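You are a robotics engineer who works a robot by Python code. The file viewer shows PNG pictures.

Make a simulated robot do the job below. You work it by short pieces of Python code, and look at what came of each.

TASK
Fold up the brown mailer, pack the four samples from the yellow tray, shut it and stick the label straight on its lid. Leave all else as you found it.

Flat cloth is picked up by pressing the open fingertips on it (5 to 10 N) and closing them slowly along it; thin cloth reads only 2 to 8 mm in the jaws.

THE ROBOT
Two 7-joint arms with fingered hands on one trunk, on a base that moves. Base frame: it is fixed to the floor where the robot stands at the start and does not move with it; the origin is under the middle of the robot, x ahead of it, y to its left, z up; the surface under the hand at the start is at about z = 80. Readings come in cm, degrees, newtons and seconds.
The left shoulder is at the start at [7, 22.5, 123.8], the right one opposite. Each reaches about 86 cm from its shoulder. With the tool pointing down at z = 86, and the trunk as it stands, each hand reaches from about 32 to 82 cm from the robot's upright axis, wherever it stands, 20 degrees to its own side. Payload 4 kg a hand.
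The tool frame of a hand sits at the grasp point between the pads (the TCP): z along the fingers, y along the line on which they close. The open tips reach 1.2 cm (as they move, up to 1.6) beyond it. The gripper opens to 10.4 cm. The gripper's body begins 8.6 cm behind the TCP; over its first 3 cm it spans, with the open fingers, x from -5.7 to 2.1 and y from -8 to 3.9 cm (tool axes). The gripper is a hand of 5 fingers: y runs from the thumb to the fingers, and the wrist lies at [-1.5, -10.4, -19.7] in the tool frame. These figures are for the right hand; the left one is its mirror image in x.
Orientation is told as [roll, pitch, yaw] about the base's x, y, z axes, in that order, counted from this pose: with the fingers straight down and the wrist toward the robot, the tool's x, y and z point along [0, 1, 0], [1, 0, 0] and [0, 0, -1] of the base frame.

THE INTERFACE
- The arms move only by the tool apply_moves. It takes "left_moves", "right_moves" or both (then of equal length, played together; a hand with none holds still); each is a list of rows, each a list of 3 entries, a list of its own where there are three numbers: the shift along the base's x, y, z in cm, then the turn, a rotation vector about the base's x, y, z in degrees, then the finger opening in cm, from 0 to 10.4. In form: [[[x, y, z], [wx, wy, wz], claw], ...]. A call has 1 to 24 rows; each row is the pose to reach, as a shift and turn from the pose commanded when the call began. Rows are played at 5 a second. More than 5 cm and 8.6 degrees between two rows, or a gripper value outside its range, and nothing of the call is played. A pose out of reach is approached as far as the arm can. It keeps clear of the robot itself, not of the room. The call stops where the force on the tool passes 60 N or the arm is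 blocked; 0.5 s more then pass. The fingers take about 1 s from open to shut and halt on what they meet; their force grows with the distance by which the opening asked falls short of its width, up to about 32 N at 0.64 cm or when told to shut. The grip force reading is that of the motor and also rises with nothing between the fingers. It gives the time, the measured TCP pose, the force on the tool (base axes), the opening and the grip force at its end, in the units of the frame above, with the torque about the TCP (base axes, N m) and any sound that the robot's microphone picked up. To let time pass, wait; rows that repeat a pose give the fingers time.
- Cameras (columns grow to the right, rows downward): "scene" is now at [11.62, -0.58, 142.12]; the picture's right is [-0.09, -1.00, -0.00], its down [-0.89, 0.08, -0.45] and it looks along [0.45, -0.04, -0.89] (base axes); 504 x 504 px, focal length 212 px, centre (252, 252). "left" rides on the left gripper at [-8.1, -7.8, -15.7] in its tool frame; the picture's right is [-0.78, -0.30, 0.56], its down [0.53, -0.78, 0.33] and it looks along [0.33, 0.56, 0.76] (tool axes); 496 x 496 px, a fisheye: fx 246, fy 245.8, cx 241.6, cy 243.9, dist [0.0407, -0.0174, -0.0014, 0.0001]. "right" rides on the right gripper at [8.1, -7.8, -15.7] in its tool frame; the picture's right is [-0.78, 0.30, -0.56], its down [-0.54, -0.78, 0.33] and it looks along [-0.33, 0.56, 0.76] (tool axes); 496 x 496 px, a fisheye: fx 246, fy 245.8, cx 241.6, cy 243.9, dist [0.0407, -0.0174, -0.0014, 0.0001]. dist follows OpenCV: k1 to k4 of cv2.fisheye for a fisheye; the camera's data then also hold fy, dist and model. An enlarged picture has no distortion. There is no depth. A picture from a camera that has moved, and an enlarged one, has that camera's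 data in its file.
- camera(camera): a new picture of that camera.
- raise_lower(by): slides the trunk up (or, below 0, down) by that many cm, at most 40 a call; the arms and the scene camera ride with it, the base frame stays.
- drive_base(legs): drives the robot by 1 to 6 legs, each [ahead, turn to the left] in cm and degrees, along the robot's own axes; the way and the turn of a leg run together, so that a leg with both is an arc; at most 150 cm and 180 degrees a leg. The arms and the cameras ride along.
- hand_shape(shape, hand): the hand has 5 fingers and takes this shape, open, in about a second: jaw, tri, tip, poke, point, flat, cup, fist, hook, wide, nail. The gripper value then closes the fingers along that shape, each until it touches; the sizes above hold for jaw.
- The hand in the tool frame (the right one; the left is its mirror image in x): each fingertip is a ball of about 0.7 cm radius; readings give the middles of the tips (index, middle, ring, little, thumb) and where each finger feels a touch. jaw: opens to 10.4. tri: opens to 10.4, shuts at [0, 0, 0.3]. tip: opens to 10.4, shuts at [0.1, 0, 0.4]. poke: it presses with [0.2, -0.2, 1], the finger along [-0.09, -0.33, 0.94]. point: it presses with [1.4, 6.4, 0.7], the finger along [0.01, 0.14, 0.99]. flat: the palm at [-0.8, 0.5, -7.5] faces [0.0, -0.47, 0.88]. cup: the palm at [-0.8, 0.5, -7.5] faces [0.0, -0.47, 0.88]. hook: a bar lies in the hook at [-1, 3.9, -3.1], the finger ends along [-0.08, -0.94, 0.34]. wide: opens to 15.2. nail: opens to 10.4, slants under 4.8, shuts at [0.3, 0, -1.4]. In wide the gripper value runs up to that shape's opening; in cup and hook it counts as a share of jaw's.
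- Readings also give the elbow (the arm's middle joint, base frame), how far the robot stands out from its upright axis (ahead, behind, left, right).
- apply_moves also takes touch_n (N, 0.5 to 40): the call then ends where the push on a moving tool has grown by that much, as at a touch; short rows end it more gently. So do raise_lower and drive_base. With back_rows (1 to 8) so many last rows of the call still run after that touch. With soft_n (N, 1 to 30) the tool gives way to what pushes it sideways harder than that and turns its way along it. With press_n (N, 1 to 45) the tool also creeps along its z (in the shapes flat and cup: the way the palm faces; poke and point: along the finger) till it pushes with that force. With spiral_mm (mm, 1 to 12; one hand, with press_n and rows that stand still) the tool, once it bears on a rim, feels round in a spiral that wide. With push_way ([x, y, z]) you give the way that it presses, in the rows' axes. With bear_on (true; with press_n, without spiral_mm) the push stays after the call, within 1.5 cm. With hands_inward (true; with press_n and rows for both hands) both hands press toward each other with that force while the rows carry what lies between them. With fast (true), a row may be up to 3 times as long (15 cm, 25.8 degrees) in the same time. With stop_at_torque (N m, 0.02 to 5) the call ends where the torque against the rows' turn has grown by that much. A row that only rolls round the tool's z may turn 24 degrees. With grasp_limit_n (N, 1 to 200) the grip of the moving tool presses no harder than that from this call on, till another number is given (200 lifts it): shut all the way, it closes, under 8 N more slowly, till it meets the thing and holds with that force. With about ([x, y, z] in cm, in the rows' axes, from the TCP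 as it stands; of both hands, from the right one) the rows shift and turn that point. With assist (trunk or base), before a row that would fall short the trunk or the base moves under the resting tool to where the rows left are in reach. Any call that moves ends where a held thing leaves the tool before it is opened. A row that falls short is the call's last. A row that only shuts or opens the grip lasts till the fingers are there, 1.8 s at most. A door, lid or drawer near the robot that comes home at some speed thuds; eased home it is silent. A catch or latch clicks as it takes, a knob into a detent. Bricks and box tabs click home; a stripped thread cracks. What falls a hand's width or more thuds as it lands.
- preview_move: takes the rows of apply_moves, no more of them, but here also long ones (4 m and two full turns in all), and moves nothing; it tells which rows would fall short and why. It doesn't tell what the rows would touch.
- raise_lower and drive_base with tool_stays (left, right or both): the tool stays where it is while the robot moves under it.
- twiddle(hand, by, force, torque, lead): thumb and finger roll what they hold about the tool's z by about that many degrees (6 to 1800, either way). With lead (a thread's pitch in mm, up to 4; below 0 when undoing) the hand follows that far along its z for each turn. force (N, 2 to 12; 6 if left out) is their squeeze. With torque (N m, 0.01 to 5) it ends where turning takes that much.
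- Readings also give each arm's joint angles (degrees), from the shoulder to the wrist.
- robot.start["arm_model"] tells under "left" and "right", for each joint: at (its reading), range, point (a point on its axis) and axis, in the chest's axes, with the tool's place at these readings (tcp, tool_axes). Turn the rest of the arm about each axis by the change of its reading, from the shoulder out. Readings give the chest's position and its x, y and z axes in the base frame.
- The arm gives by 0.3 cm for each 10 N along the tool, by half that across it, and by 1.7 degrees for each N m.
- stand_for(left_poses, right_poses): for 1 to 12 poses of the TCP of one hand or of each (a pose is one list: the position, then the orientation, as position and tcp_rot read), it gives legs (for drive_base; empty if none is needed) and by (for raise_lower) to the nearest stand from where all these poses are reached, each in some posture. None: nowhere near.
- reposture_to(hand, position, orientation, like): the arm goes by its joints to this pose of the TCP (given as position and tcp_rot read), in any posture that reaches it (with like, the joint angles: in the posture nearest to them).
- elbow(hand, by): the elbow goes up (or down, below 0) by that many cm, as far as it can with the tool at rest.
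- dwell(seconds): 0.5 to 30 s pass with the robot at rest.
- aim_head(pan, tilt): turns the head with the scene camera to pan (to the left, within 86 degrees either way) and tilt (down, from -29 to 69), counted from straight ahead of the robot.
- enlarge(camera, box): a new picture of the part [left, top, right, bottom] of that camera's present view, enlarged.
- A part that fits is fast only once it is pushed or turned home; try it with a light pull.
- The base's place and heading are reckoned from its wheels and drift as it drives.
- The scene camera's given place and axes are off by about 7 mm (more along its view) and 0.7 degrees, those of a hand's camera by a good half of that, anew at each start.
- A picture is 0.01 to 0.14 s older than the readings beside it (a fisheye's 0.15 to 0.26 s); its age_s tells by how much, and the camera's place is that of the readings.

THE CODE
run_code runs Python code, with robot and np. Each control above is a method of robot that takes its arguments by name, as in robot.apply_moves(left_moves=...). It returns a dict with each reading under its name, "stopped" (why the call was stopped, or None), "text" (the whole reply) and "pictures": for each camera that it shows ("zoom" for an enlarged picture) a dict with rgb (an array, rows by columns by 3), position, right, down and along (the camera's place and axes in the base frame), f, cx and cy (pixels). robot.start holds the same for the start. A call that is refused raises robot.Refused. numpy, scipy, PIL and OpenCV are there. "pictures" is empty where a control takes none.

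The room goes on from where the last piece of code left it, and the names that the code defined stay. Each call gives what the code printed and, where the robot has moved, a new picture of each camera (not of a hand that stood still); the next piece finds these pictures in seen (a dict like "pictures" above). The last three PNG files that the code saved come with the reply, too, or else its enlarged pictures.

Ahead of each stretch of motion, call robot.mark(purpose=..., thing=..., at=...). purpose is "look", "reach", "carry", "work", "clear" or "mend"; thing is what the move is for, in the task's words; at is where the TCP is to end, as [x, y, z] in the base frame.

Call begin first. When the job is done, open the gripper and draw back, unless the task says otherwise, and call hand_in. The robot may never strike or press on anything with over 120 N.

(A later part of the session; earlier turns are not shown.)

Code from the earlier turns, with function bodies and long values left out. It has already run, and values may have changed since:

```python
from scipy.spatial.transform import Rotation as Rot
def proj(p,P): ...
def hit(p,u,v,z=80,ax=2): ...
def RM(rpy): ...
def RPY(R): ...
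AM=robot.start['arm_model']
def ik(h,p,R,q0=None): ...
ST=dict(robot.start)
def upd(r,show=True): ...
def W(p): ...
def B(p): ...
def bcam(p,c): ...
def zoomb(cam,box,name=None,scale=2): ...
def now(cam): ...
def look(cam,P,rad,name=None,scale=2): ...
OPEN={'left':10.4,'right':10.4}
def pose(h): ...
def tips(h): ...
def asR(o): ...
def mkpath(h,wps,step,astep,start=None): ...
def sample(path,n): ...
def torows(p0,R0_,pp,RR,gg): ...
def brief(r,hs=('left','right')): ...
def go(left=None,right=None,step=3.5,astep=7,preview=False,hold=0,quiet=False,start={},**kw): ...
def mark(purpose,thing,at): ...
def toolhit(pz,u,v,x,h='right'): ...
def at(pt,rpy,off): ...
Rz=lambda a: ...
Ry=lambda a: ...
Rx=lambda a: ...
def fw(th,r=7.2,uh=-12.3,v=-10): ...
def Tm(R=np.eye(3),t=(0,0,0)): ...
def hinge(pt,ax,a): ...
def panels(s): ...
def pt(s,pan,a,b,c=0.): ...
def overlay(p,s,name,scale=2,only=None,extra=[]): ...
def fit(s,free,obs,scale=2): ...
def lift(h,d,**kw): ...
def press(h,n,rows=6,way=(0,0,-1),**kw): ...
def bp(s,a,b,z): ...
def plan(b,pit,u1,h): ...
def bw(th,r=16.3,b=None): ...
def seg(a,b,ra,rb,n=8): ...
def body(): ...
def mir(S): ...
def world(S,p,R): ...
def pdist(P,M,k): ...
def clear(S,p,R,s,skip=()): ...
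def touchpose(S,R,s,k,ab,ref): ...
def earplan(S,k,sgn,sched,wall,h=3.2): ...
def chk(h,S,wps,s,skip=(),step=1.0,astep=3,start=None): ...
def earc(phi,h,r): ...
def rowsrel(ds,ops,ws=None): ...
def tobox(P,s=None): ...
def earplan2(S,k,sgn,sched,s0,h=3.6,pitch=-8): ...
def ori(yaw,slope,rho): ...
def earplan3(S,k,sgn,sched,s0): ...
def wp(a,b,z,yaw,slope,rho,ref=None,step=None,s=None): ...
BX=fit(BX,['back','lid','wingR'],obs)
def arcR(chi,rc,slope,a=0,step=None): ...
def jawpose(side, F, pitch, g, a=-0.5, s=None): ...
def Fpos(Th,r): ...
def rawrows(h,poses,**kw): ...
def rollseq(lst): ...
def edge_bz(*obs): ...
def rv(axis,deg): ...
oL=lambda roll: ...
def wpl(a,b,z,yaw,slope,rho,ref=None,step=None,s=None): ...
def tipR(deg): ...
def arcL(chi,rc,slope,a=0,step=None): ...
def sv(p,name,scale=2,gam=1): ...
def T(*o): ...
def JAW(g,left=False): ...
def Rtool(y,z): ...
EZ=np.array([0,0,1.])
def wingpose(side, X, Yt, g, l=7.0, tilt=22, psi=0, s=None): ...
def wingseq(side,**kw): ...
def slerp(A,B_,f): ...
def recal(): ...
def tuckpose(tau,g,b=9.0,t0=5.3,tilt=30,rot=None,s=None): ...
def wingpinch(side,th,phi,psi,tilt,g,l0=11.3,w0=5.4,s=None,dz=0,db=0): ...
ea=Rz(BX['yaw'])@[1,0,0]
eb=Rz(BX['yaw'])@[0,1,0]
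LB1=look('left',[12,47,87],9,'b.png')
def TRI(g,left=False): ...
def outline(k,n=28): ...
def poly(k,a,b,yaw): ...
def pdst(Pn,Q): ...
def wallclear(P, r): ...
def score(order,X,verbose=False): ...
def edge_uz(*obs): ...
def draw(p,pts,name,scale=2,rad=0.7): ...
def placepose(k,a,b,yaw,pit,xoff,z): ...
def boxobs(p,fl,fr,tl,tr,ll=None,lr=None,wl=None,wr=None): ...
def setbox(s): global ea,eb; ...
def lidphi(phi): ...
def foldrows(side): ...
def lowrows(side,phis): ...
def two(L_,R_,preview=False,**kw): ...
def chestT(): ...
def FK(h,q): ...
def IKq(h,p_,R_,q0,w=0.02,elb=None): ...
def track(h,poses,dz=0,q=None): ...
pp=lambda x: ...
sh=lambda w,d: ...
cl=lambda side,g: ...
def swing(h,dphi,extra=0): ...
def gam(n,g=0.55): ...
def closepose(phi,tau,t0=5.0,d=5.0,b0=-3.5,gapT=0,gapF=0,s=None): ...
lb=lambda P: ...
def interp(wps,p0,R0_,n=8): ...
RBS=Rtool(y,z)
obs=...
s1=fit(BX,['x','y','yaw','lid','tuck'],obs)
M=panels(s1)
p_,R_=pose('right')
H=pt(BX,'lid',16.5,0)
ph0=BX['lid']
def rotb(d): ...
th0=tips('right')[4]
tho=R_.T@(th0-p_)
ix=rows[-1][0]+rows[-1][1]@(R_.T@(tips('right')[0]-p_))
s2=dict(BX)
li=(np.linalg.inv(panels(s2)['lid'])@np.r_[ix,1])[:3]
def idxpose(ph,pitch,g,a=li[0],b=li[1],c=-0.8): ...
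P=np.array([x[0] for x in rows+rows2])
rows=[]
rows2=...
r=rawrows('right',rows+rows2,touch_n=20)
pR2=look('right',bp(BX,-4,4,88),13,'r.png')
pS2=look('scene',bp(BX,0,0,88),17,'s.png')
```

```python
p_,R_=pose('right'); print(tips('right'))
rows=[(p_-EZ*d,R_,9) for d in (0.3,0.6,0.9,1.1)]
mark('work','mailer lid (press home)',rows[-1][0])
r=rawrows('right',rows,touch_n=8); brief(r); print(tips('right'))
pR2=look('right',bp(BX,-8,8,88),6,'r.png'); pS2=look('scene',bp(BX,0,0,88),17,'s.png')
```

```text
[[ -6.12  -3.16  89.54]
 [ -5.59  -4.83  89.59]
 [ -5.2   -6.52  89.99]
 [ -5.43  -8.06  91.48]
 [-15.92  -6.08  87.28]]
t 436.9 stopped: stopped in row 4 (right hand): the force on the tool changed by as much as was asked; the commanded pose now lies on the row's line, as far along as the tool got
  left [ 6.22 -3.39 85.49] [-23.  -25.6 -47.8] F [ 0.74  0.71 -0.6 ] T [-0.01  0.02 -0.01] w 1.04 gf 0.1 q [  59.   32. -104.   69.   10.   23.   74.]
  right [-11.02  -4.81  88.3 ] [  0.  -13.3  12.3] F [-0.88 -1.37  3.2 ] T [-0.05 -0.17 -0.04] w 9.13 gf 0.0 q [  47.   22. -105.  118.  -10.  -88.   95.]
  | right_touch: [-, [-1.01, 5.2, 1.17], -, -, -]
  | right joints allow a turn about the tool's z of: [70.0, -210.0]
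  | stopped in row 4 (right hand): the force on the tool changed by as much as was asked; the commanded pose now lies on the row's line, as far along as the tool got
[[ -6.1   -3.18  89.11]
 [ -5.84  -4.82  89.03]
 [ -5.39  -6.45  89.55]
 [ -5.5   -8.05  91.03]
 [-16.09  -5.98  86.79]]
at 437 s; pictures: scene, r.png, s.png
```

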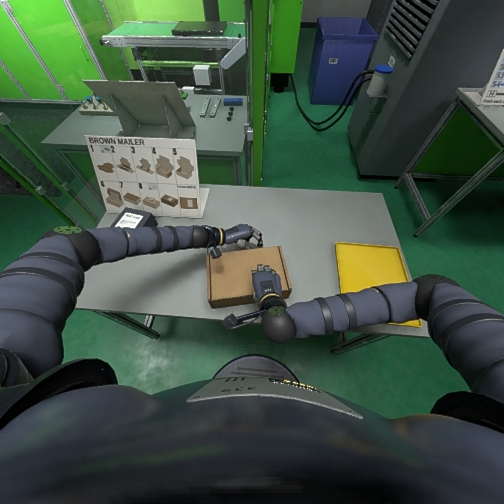

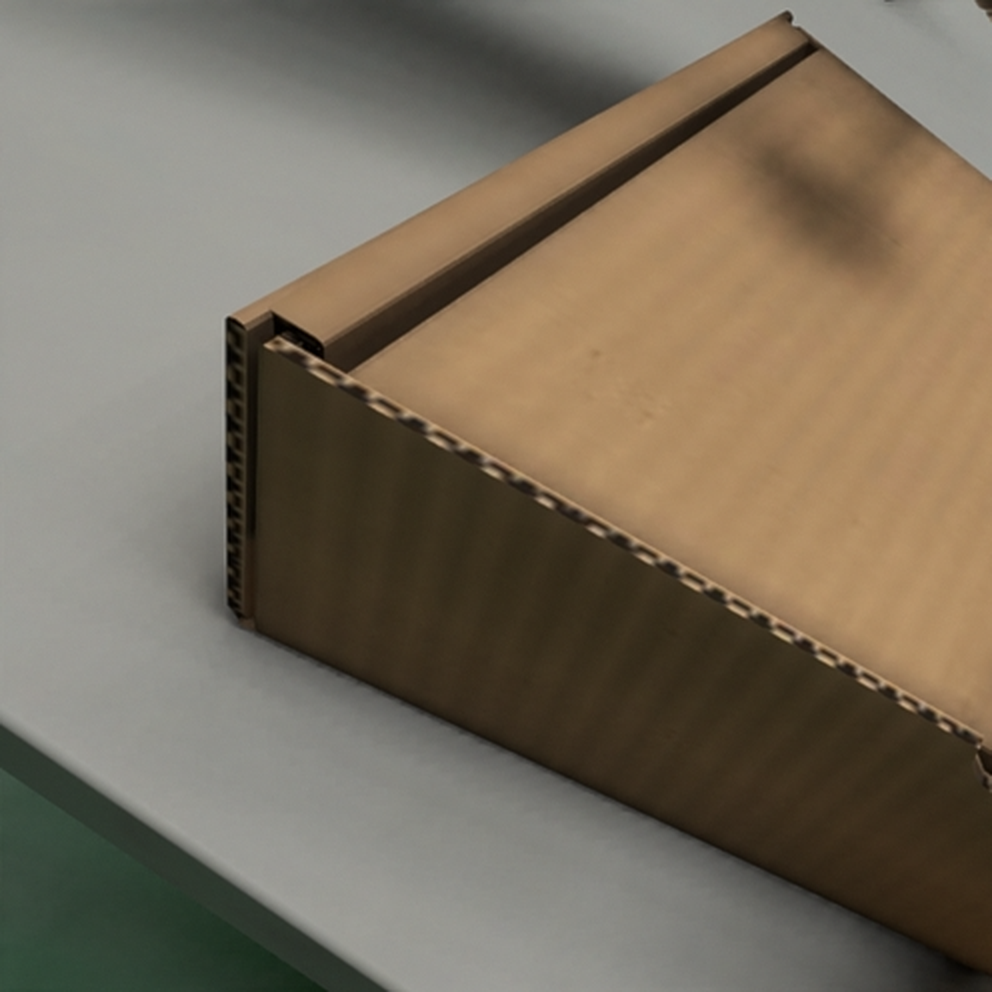

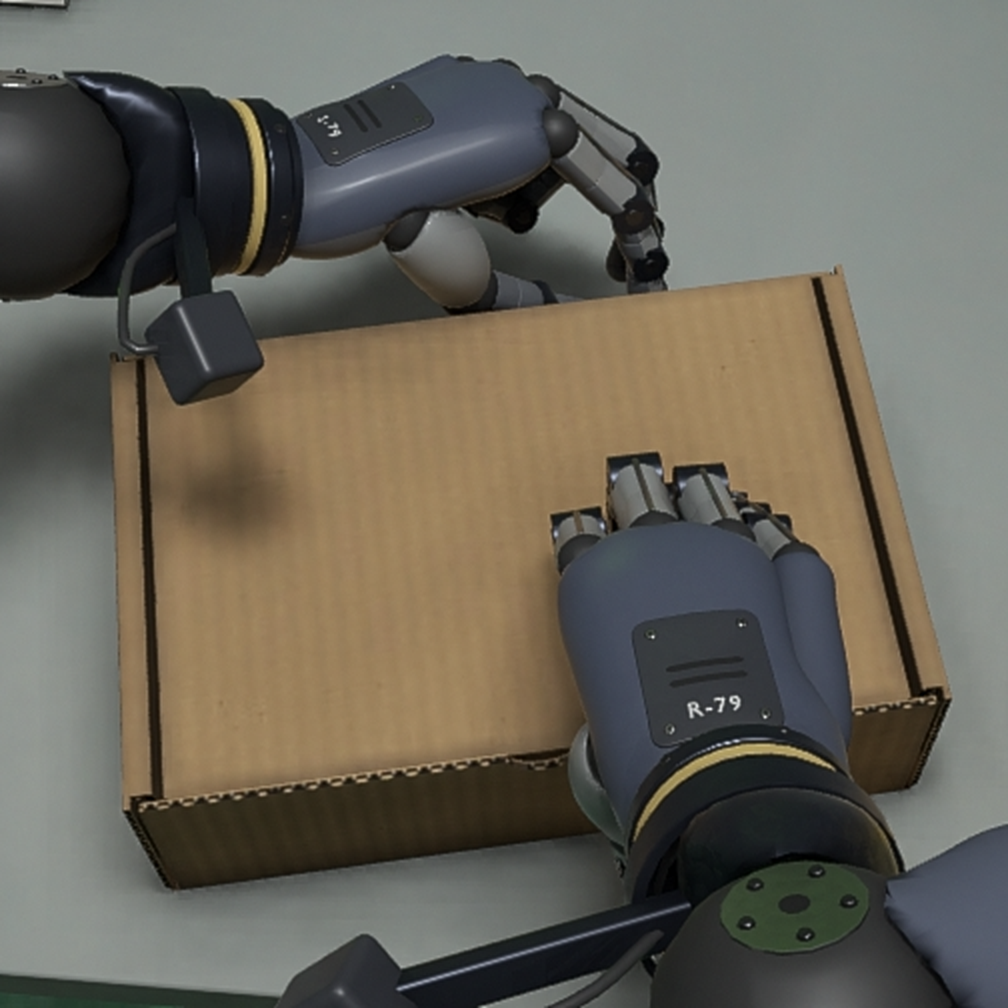

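```python
pD=look('right',[9,46,86],9,'d.png')
sv(LB1,'lb1.png') if 'sv' in globals() else None
pI=look('right',[28,35,95],14,'i.png')
```

```text
at 437 s; pictures: d.png, lb1.png, i.png
```

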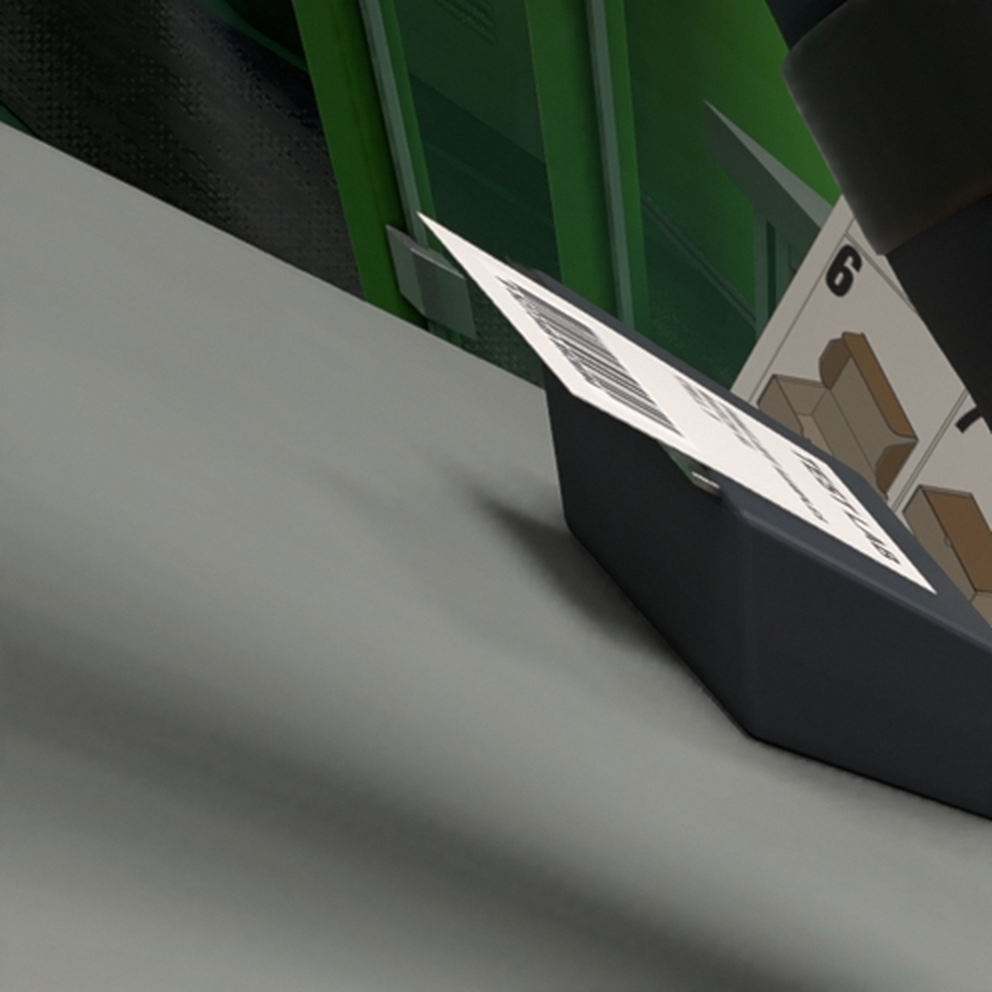

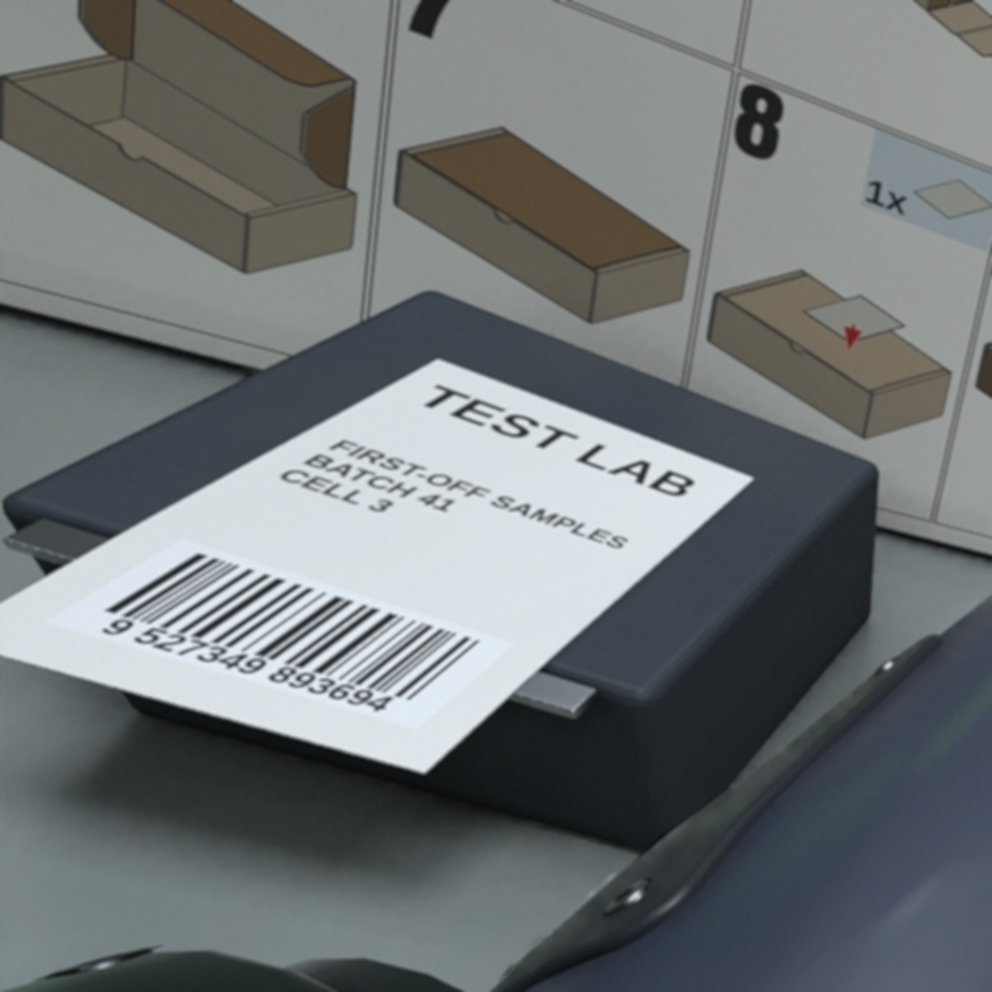

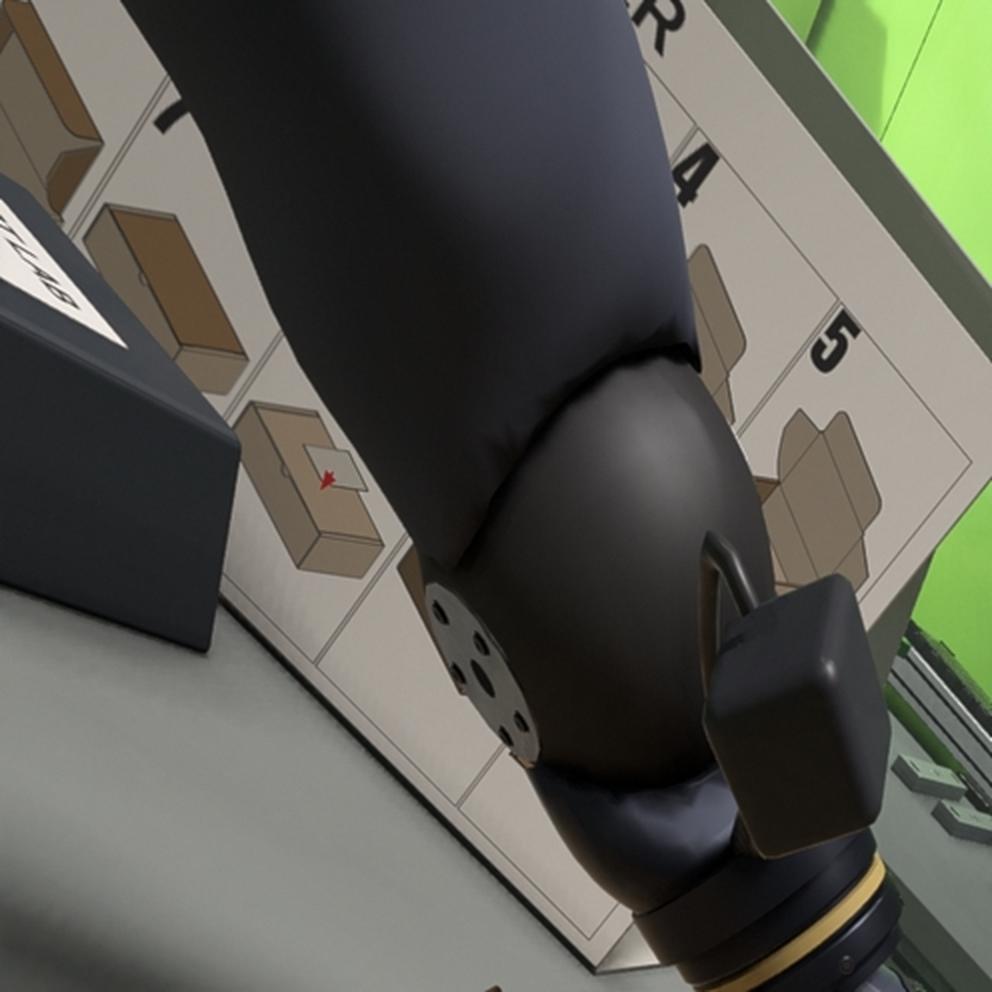

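```python
print(T((pD,577,396),(LB1,426,773)), T((pD,936,592),(LB1,754,477)))
for px in ((419,212),(577,396),(936,592)): print(hit(pD,px[0]/2,px[1]/2,87.0))
obs=[(pS2,'floor',-8.2,12.85,170,888),(pS2,'floor',-8.2,-12.85,912,788),(pS2,'sideL',-8.2,21.25,126,800),(pS2,'sideR',-8.2,-21.25,947,690),(pS2,'sideL',8.2,21.25,114,356),(pS2,'sideR',8.2,-21.25,840,268),
(pR2,'floor',-8.2,12.85,238,618),(pR2,'sideL',-8.2,21.25,235,320),(pR2,'sideL',8.2,21.25,787,14)]
BX['lid']=91.5; BX['tuck']=90
s1=fit(BX,['x','y','yaw'],obs); setbox(s1)
q0=np.array(ST['left_joint angles'],float); p0,Rl0=pose('left')
for th in (25,32):
  Rp=RM([0,-(90-th),-11]); Pp=np.array([7.1,48.4,87.0])
  Rq=RM([0,-(90-12),12.4]); Pq=bp(BX,-5,0,91.7)
  for dz in (0,-7,-14,-20):
    w1=[(bp(BX,11,3,95),RBS),(np.array([-2,28,98.]),slerp(RBS,Rp,0.55)),(np.array([-2,49,91.]),Rp),(Pp,Rp)]
    t1=track('left',interp(w1,p0,Rl0,4),dz)
    t2=track('left',interp([(Pp+[-6,0,10],Rp),(Pq+EZ*6,Rq),(Pq,Rq)],Pp,Rp,5),dz,t1[2])
    print(th,dz,t1,'\n     ',t2)
```

```text
(array([ 5.22, 44.3 , 87.23]), [0.28, 0.28]) (array([16.47, 42.15, 87.45]), [0.19, 0.19])
[ 7.54 52.84 87.  ]
[ 6.08 45.11 87.  ]
[18.14 43.63 87.  ]
{'x': -5.01, 'y': -0.96, 'yaw': 12.26} res cm [0.1  0.24 0.07 0.24 0.13 0.17 0.24 0.29 0.29]
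25 0 (np.float64(0.71), array([85., 60., 36.,  5., 91., 35., 90.]), array([ 31.,  39., -84.,   7.,  65.,  79.,  38.])) 
      (np.float64(12.69), array([82., 38., 49.,  1., 70.,  6., 89.]), array([ 16.,  15., -95.,  82.,  87., 109., -72.]))
25 -7 (np.float64(0.0), array([82., 54., 28., 33., 79., 35., 82.]), array([  45.,   61., -111.,   47.,   85.,   76.,   22.])) 
      (np.float64(0.0), array([92., 41., 36., 20., 65.,  1., 77.]), array([  26.,   18., -104.,   98.,   91.,  114.,  -85.]))
25 -14 (np.float64(0.0), array([49., 35.,  1., 26., 70., 38., 75.]), array([  76.,   68., -143.,   65.,   94.,   77.,   17.])) 
      (np.float64(0.0), array([75., 42.,  3.,  8., 57.,  1., 65.]), array([  32.,   19., -104.,  112.,   91.,  114.,  -97.]))
25 -20 (np.float64(3.84), array([  1.,   4.,   1.,  23., 120.,  75.,  54.]), array([ 169.,  143., -146.,   85.,  -44.,   39.,   87.])) 
      (np.float64(30.36), array([ 1.,  1.,  1.,  1., 70., 77., 33.]), array([ 120.,  146., -146.,  143.,   14.,   20.,   26.]))
32 0 (np.float64(0.0), array([89., 60., 36., 25., 91., 43., 90.]), array([ 32.,  50., -88.,  27.,  66.,  70.,  31.])) 
      (np.float64(0.0), array([77., 38., 59., 32., 70., 11., 90.]), array([ 11.,  15., -88.,  82.,  81., 104., -71.]))
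32 -7 (np.float64(0.0), array([82., 53., 28., 32., 80., 44., 82.]), array([  53.,   66., -117.,   55.,   84.,   68.,   20.])) 
      (np.float64(0.0), array([92., 41., 29., 18., 61.,  1., 77.]), array([  26.,   18., -104.,   98.,   91.,  114.,  -85.]))
32 -14 (np.float64(0.01), array([42., 30.,  1., 26., 76., 49., 75.]), array([  83.,   73., -145.,   70.,   88.,   66.,   17.])) 
      (np.float64(0.0), array([70., 42.,  1.,  6., 54.,  1., 65.]), array([  32.,   19., -104.,  112.,   91.,  114.,  -97.]))
32 -20 (np.float64(3.29), array([  1.,   7.,   1.,  23., 109.,  76.,  41.]), array([ 169.,  140., -146.,   87.,  -55.,   37.,   99.])) 
      (np.float64(30.36), array([ 1.,  1.,  1.,  1., 38., 78.,  1.]), array([ 120.,  146., -146.,  143.,   14.,   20.,   26.]))
at 437 s; pictures: none, as the robot has not moved
```

```python
def Rup(th,az):
    d=Rz(az)@[1,0,0]; z=d*np.cos(np.radians(th))-EZ*np.sin(np.radians(th)); return Rtool(-(EZ*np.cos(np.radians(th))+d*np.sin(np.radians(th))),z)
rng=np.random.default_rng(0); lo,hi=np.array(AM['left']['range']).T
def allik(p_,R_,n=14):
    out=[]
    for i in range(n):
        q,e=IKq('left',p_,R_,rng.uniform(lo+10,hi-10),w=0.002)
        if e<0.1: out.append((round(np.minimum(q-lo,hi-q).min()),q.round().tolist()))
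    return sorted(out,reverse=True)[:3]
print('up pick',allik(Pp,Rup(0,-11))); print('up place',allik(Pq+EZ,Rup(20,12)))
print('down pick',allik(Pp,RM([0,-62,-11]))); print('down place',allik(Pq,RM([0,-75,12.3])))
Rp=RM([0,-60,-11]); Rq=RM([0,-75,12.3])
w1=[(bp(BX,11,3,95),RBS,3),(np.array([-2,28,98.]),slerp(RBS,Rp,0.55)),(np.array([-2,49,91.]),Rp),(Pp,Rp)]
go(left=w1,preview=True)
w2=w1+[(Pp+[-6,0,10],Rp),(Pq+EZ*6,Rq),(Pq,Rq)]
r=go(left=w2,preview=True)
```

```text
up pick [(62, [7.0, 61.0, -33.0, 64.0, -40.0, 18.0, -81.0]), (60, [22.0, 67.0, -61.0, 64.0, 4.0, 15.0, -112.0]), (59, [2.0, 36.0, 16.0, 64.0, -100.0, 44.0, -63.0])]
up place [(14, [1.0, 6.0, -56.0, 119.0, -26.0, -101.0, -120.0]), (7, [-22.0, -16.0, -36.0, 119.0, 135.0, 80.0, 33.0]), (1, [102.0, -20.0, -146.0, 119.0, -129.0, 65.0, 168.0])]
down pick [(5, [32.0, 40.0, -91.0, 7.0, -111.0, -78.0, -141.0]), (5, [32.0, 40.0, -93.0, 7.0, 71.0, 78.0, 39.0]), (5, [32.0, 33.0, 91.0, 7.0, 66.0, -81.0, -134.0])]
down place [(32, [-10.0, 9.0, -58.0, 85.0, 60.0, 81.0, -66.0]), (29, [-5.0, 12.0, -65.0, 85.0, -114.0, -86.0, 112.0]), (28, [-4.0, 12.0, -67.0, 85.0, 67.0, 87.0, -69.0])]
20 rows; every row is in reach
left fingertips at the last pose, as now bent (base frame): [[62.6, 38.5, 87.8], [63.3, 40.1, 87.9], [58.6, 44.2, 89.1], [58.5, 45.5, 89.4], [61.8, 39.9, 85.7]]
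43 rows; every row is in reach
left fingertips at the last pose, as now bent (base frame): [[33.4, -5.6, 92.7], [33.3, -3.8, 92.8], [27.3, -1.9, 92.4], [26.7, -0.7, 92.5], [32.7, -4.6, 90.3]]
at 437 s; pictures: scene
```

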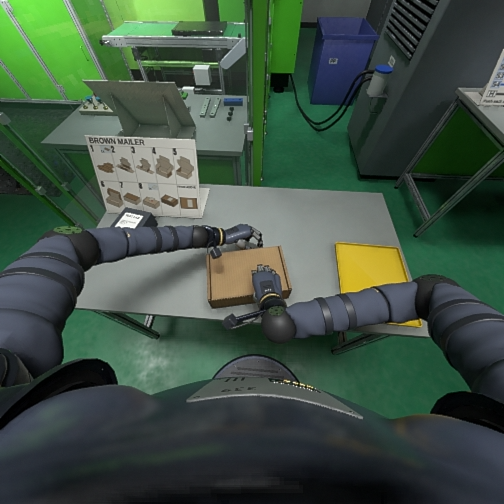

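```python
LN=np.array([6.15,48.5,87.1]); LAZ=-11.5; ld=Rz(LAZ)@[1,0,0]
Rp=RM([0,-60,LAZ]); Pp=at(LN+ld*1.6,Rp,[0,0,0.35])
pre=Pp-ld*5+EZ*1.0
wl=[(bp(BX,12.5,-1,89.5),RBS,1.5,2.5),(bp(BX,10,9,96),slerp(RBS,Rp,0.15),2),(np.array([-2,28,98.]),slerp(RBS,Rp,0.55),3),(np.array([-1.5,45,92.]),slerp(RBS,Rp,0.92),3.5),(pre,Rp,3.5,2.5)]
chk('left',TRI(3,True),wl,BX,start=(p0+ea*0.5,Rl0))
pr,Rr0=pose('right'); RW=RM([0,0,BX['yaw']+55]); PW=bp(BX,4.5,-6,96)
wr=[(pr+EZ*3.5-ea*0.3,Rr0,9,2),(bp(BX,-2,-5,96),slerp(Rr0,RW,0.45),5),(PW,RW,0)]
print(track('right',interp([w[:2] for w in wr]+[(bp(BX,4.5,0,89.8),RW)],pr,Rr0,4)))
r=go(left=wl,right=wr,preview=True)
# clearance of the left hand to the dispenser and board along the way
pa=mkpath('left',wl,1,3); pp,RR,gg=sample(pa,60)
print([ (world(TRI(3,True),a,b)[0][:,0].max().round(1),a[1].round(0),a[2].round(0)) for a,b in zip(pp[::6],RR[::6])])
print('wrist',pre+Rp@[1.5,-10.4,-19.7],Pp+Rp@[1.5,-10.4,-19.7])
```

```text
[('back', (0.8, [6.9, -2.3, 86.5])), ('lid', (0.8, [6.9, -2.3, 86.5])), ('sideL', (4.2, [6.9, -2.3, 86.5])), ('inL', (4.2, [6.9, -2.3, 86.5])), ('table', (4.5, [2.5, 49.2, 88.3]))]
(np.float64(0.0), array([86., 41., 37., 19., 91., 22., 78.]), array([  75.,   18., -110.,   91.,   61.,  -31.,   21.]))
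20 rows; every row is in reach
left fingertips at the last pose, as now bent (base frame): [[58.4, 40.5, 89.1], [59.1, 42.1, 89.1], [54.5, 46.2, 90.4], [54.4, 47.5, 90.7], [57.6, 41.9, 87.0]]
right fingertips at the last pose, as now bent (base frame): [[44.5, -6.9, 95.4], [45.8, -8.0, 95.4], [47.2, -8.9, 95.8], [48.4, -9.8, 97.4], [38.6, -15.5, 95.7]]
[(np.float64(11.4), np.float64(-2.0), np.float64(87.0)), (np.float64(10.8), np.float64(4.0), np.float64(93.0)), (np.float64(7.9), np.float64(8.0), np.float64(95.0)), (np.float64(5.4), np.float64(12.0), np.float64(96.0)), (np.float64(3.2), np.float64(17.0), np.float64(97.0)), (np.float64(1.4), np.float64(23.0), np.float64(98.0)), (np.float64(0.6), np.float64(28.0), np.float64(98.0)), (np.float64(0.4), np.float64(33.0), np.float64(97.0)), (np.float64(0.3), np.float64(38.0), np.float64(96.0)), (np.float64(0.4), np.float64(43.0), np.float64(93.0))]
wrist [-18.99  55.15  89.12] [-14.09  54.15  88.12]
at 437 s; pictures: scene
```

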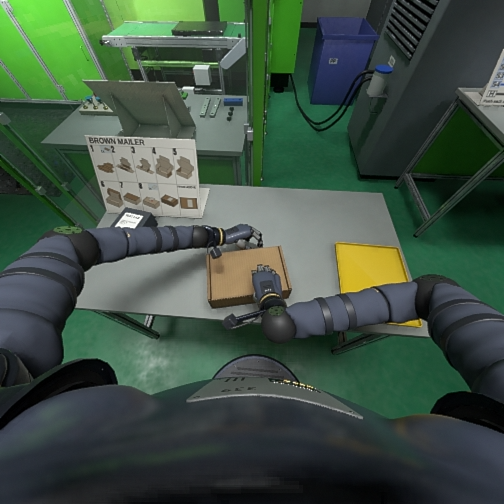

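```python
mark('reach','label',pre)
r=go(left=wl,right=wr)
pS2=look('scene',bp(BX,0,0,88),17,'s.png'); pS3=look('scene',[7,48,87],11,'s3.png'); pL=look('left',[8,48,87],8,'l.png')
```

```text
t 442.2 stopped: None
  left [ 2.59 49.57 88.33] [  0.3 -60.  -11.8] F [-0.24 -0.27  0.1 ] T [-0.02 -0.01  0.01] w 3.52 gf 0.2 q [ 21.  58. -71.  39.  59.  70.  28.]
  right [ 0.62 -5.95 95.83] [ 0.   0.7 67.2] F [ 0.31  0.39 -0.4 ] T [0. 0. 0.] w 0.03 gf 19.6 q [  87.   27. -114.  100.   74.  -30.   13.]
  | left joints allow a turn about the tool's z of: [20.0, -100.0]
  | right joints allow a turn about the tool's z of: [160.0, 0.0]
at 442 s; pictures: scene, right, left, s.png, s3.png, l.png
```

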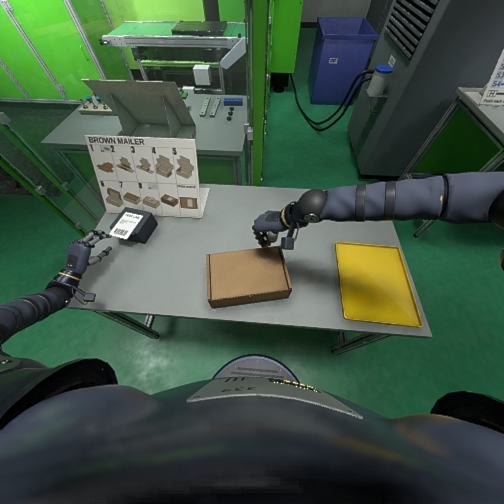

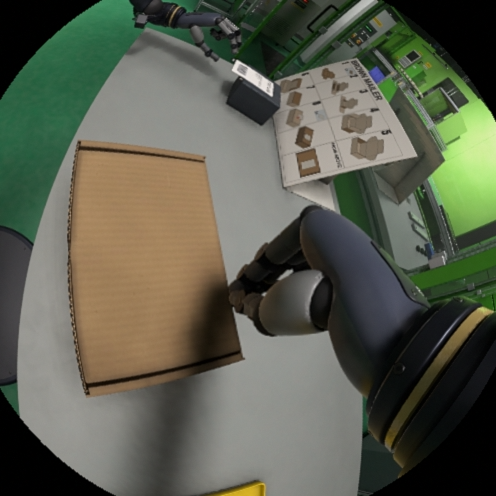

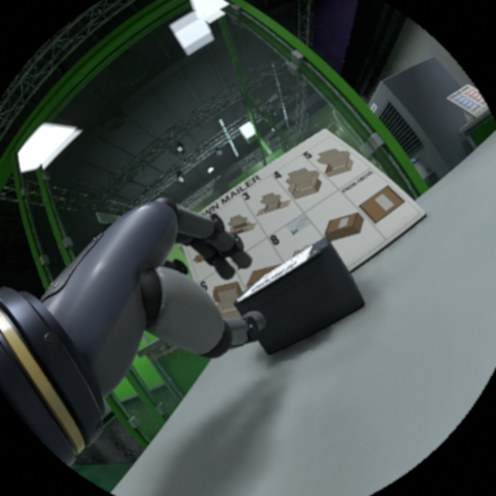

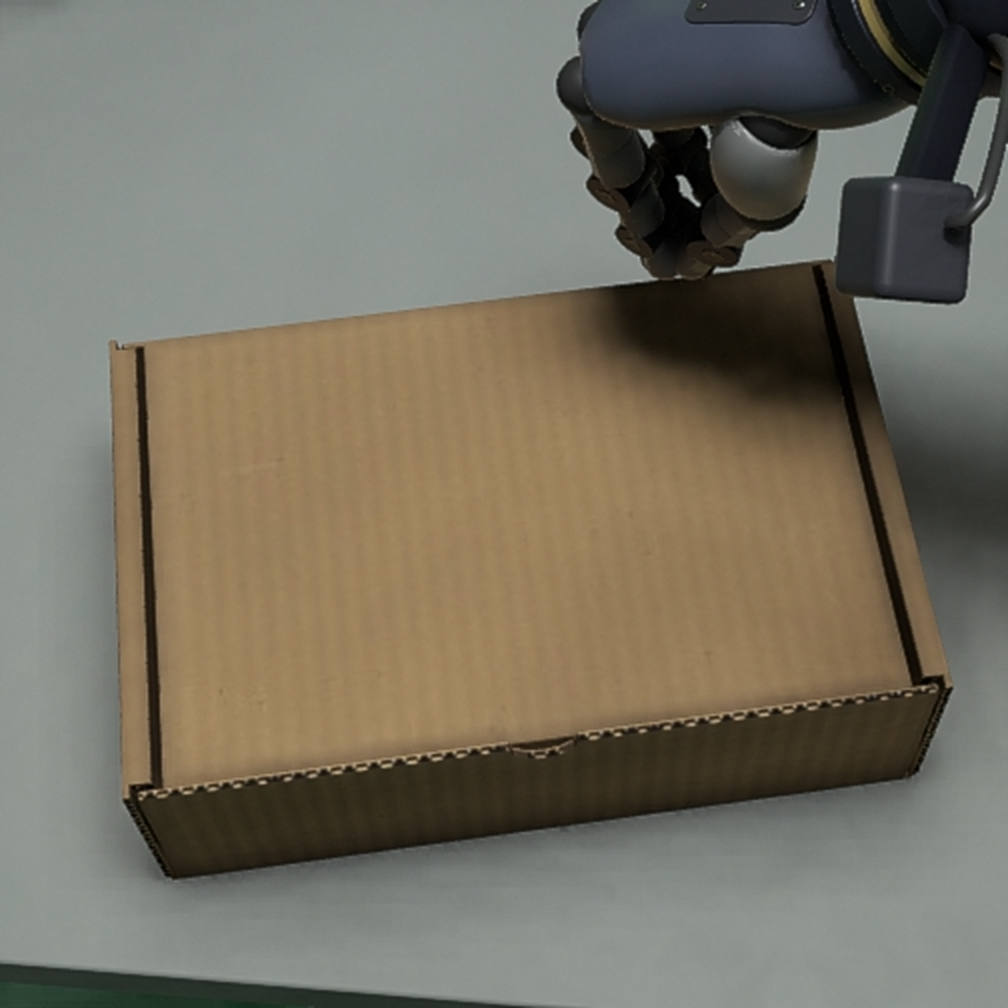

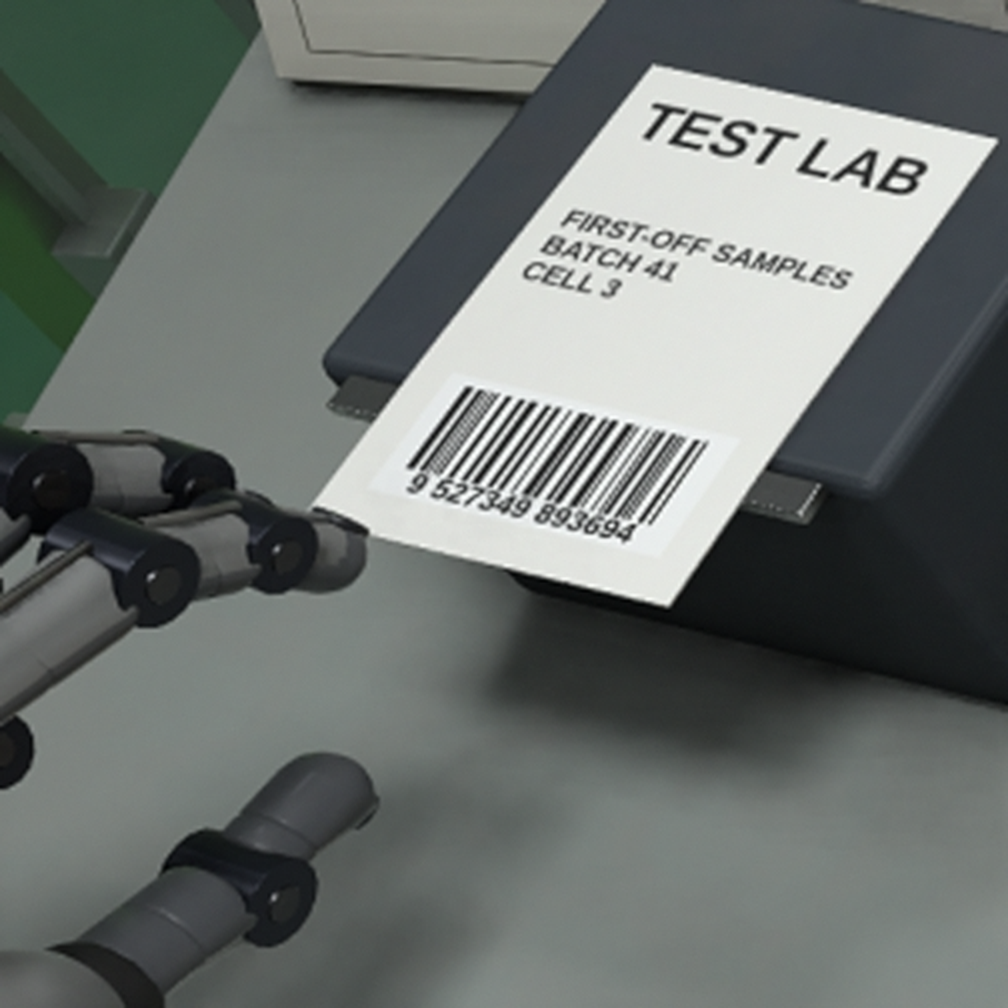

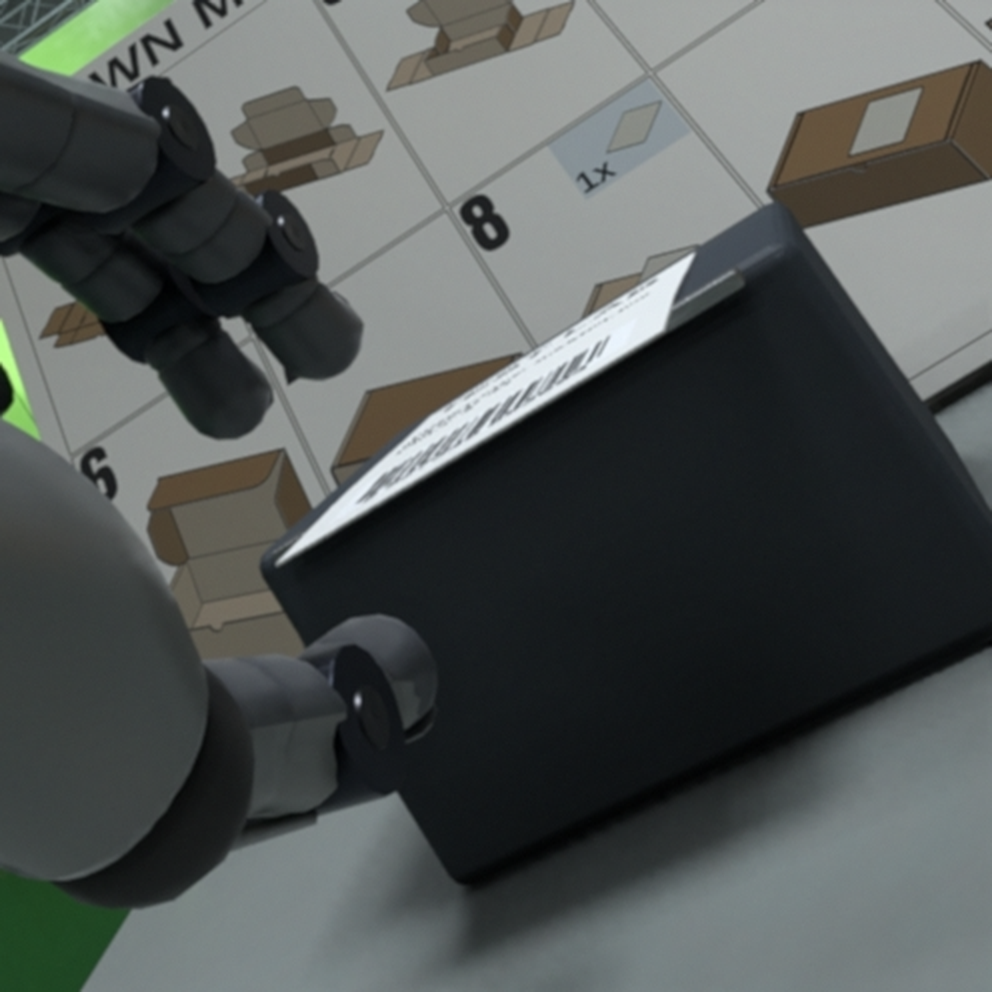

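```python
tl=tips('left'); print(tl)
ix,_=T((pS3,335,555),(pL,317,333)); thb,_2=T((pS3,335,795),(pL,385,668)); print(ix,_,thb,_2)
print('proj',proj(pS3,tl[0])*2,proj(pS3,tl[4])*2,proj(pL,tl[0])*2,proj(pL,tl[1])*2,proj(pL,tl[4])*2)
nr=T((pS3,671,607),(pL,665,333)); nl=T((pS3,310,510),(pL,275,566)); fr=T((pS3,998,140),(pL,697,252)); print(nr,nl,fr)
C=np.array([hit(pS3,u/2,v/2,87.2) for u,v in ((671,607),(310,510),(653,65),(998,140))]); print(C, np.linalg.norm(C-np.roll(C,1,0),axis=1))
d=(C[2]+C[3]-C[0]-C[1])/2; print(np.degrees(np.arctan2(d[1],d[0])))
print('bar',hit(pS3,812/2,522/2,87.0),hit(pS3,330/2,408/2,87.0))
```

```text
[[ 3.88 48.36 90.22]
 [ 4.24 50.09 90.26]
 [-1.91 52.96 90.46]
 [-2.32 54.25 90.75]
 [ 1.65 49.72 86.04]]
[ 3.82 48.27 90.12] [0.11, 0.11] [ 1.44 49.59 85.89] [0.01, 0.01]
proj [320.88 546.73] [327.74 779.97] [316.59 330.8 ] [227.73 386.84] [372.74 657.87]
(array([ 4.97, 43.99, 87.34]), [0.02, 0.02]) (array([ 6.67, 51.65, 87.27]), [0.04, 0.04]) (array([16.17, 41.85, 87.47]), [0.07, 0.07])
[[ 5.07 44.12 87.2 ]
 [ 6.71 51.66 87.2 ]
 [17.86 49.68 87.2 ]
 [16.45 42.14 87.2 ]] [11.55  7.71 11.33  7.67]
-9.95593068105709
bar [ 7.27 42.43 87.  ] [ 9.19 52.52 87.  ]
at 442 s; pictures: none, as the robot has not moved
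```

```python
LN=np.array([5.98,47.95,87.35]); LAZ=-11.3; ld=Rz(LAZ)@[1,0,0]
Rp=RM([0,-60,LAZ]); Pp=at(LN+ld*1.5,Rp,[0,0,0.35]); print(Pp)
mark('reach','label',Pp)
r=go(left=[(Pp-ld*2.2+EZ*0.1,Rp,3.0,1.6),(Pp,Rp,2.2,1.2)])
r=robot.apply_moves(left_moves=[[[0,0,0],[0,0,0],0]],grasp_limit_n=7); upd(r,False); OPEN['left']=0; brief(r,['left'])
pS3=look('scene',[9,47,87],11,'s3.png'); pL=look('left',[9,47,87],8,'l.png'); pR=look('right',[9,47,87],10,'r.png')
```

```text
[ 7.15 47.72 87.52]
t 443.5 stopped: None
  left [ 7.24 47.44 87.43] [  0.3 -60.  -11.8] F [-0.17  0.26  0.6 ] T [ 0.01  0.02 -0.02] w 2.0 gf 0.1 q [ 27.  51. -72.  30.  55.  68.  30.]
  right [ 0.66 -5.95 95.8 ] [ 0.1  0.7 67.2] F [ 0.08 -0.7  -0.1 ] T [-0.01 -0.01  0.  ] w 0.03 gf 19.8 q [  87.   27. -114.  100.   74.  -30.   13.]
  | left joints allow a turn about the tool's z of: [10.0, -100.0]
t 445.0 stopped: None
  left [ 7.26 47.57 87.81] [  0.3 -60.3 -11.8] F [-0.42 -1.15  4.5 ] T [-0.03 -0.12 -0.01] w 0.0 gf 6.9 q [ 27.  51. -72.  30.  55.  68.  30.]
  | left_mean force: [0.33, 0.14, 1.58]
  | left_touch: [[-0.88, 0.31, 0.72], [0.77, 0.41, 0.72], -, -, [0.04, -0.45, -0.63]]
  | right_mean force: [-0.06, -0.01, -0.19]
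  | left joints allow a turn about the tool's z of: [10.0, -100.0]
at 445 s; pictures: scene, left, s3.png, l.png, r.png
```

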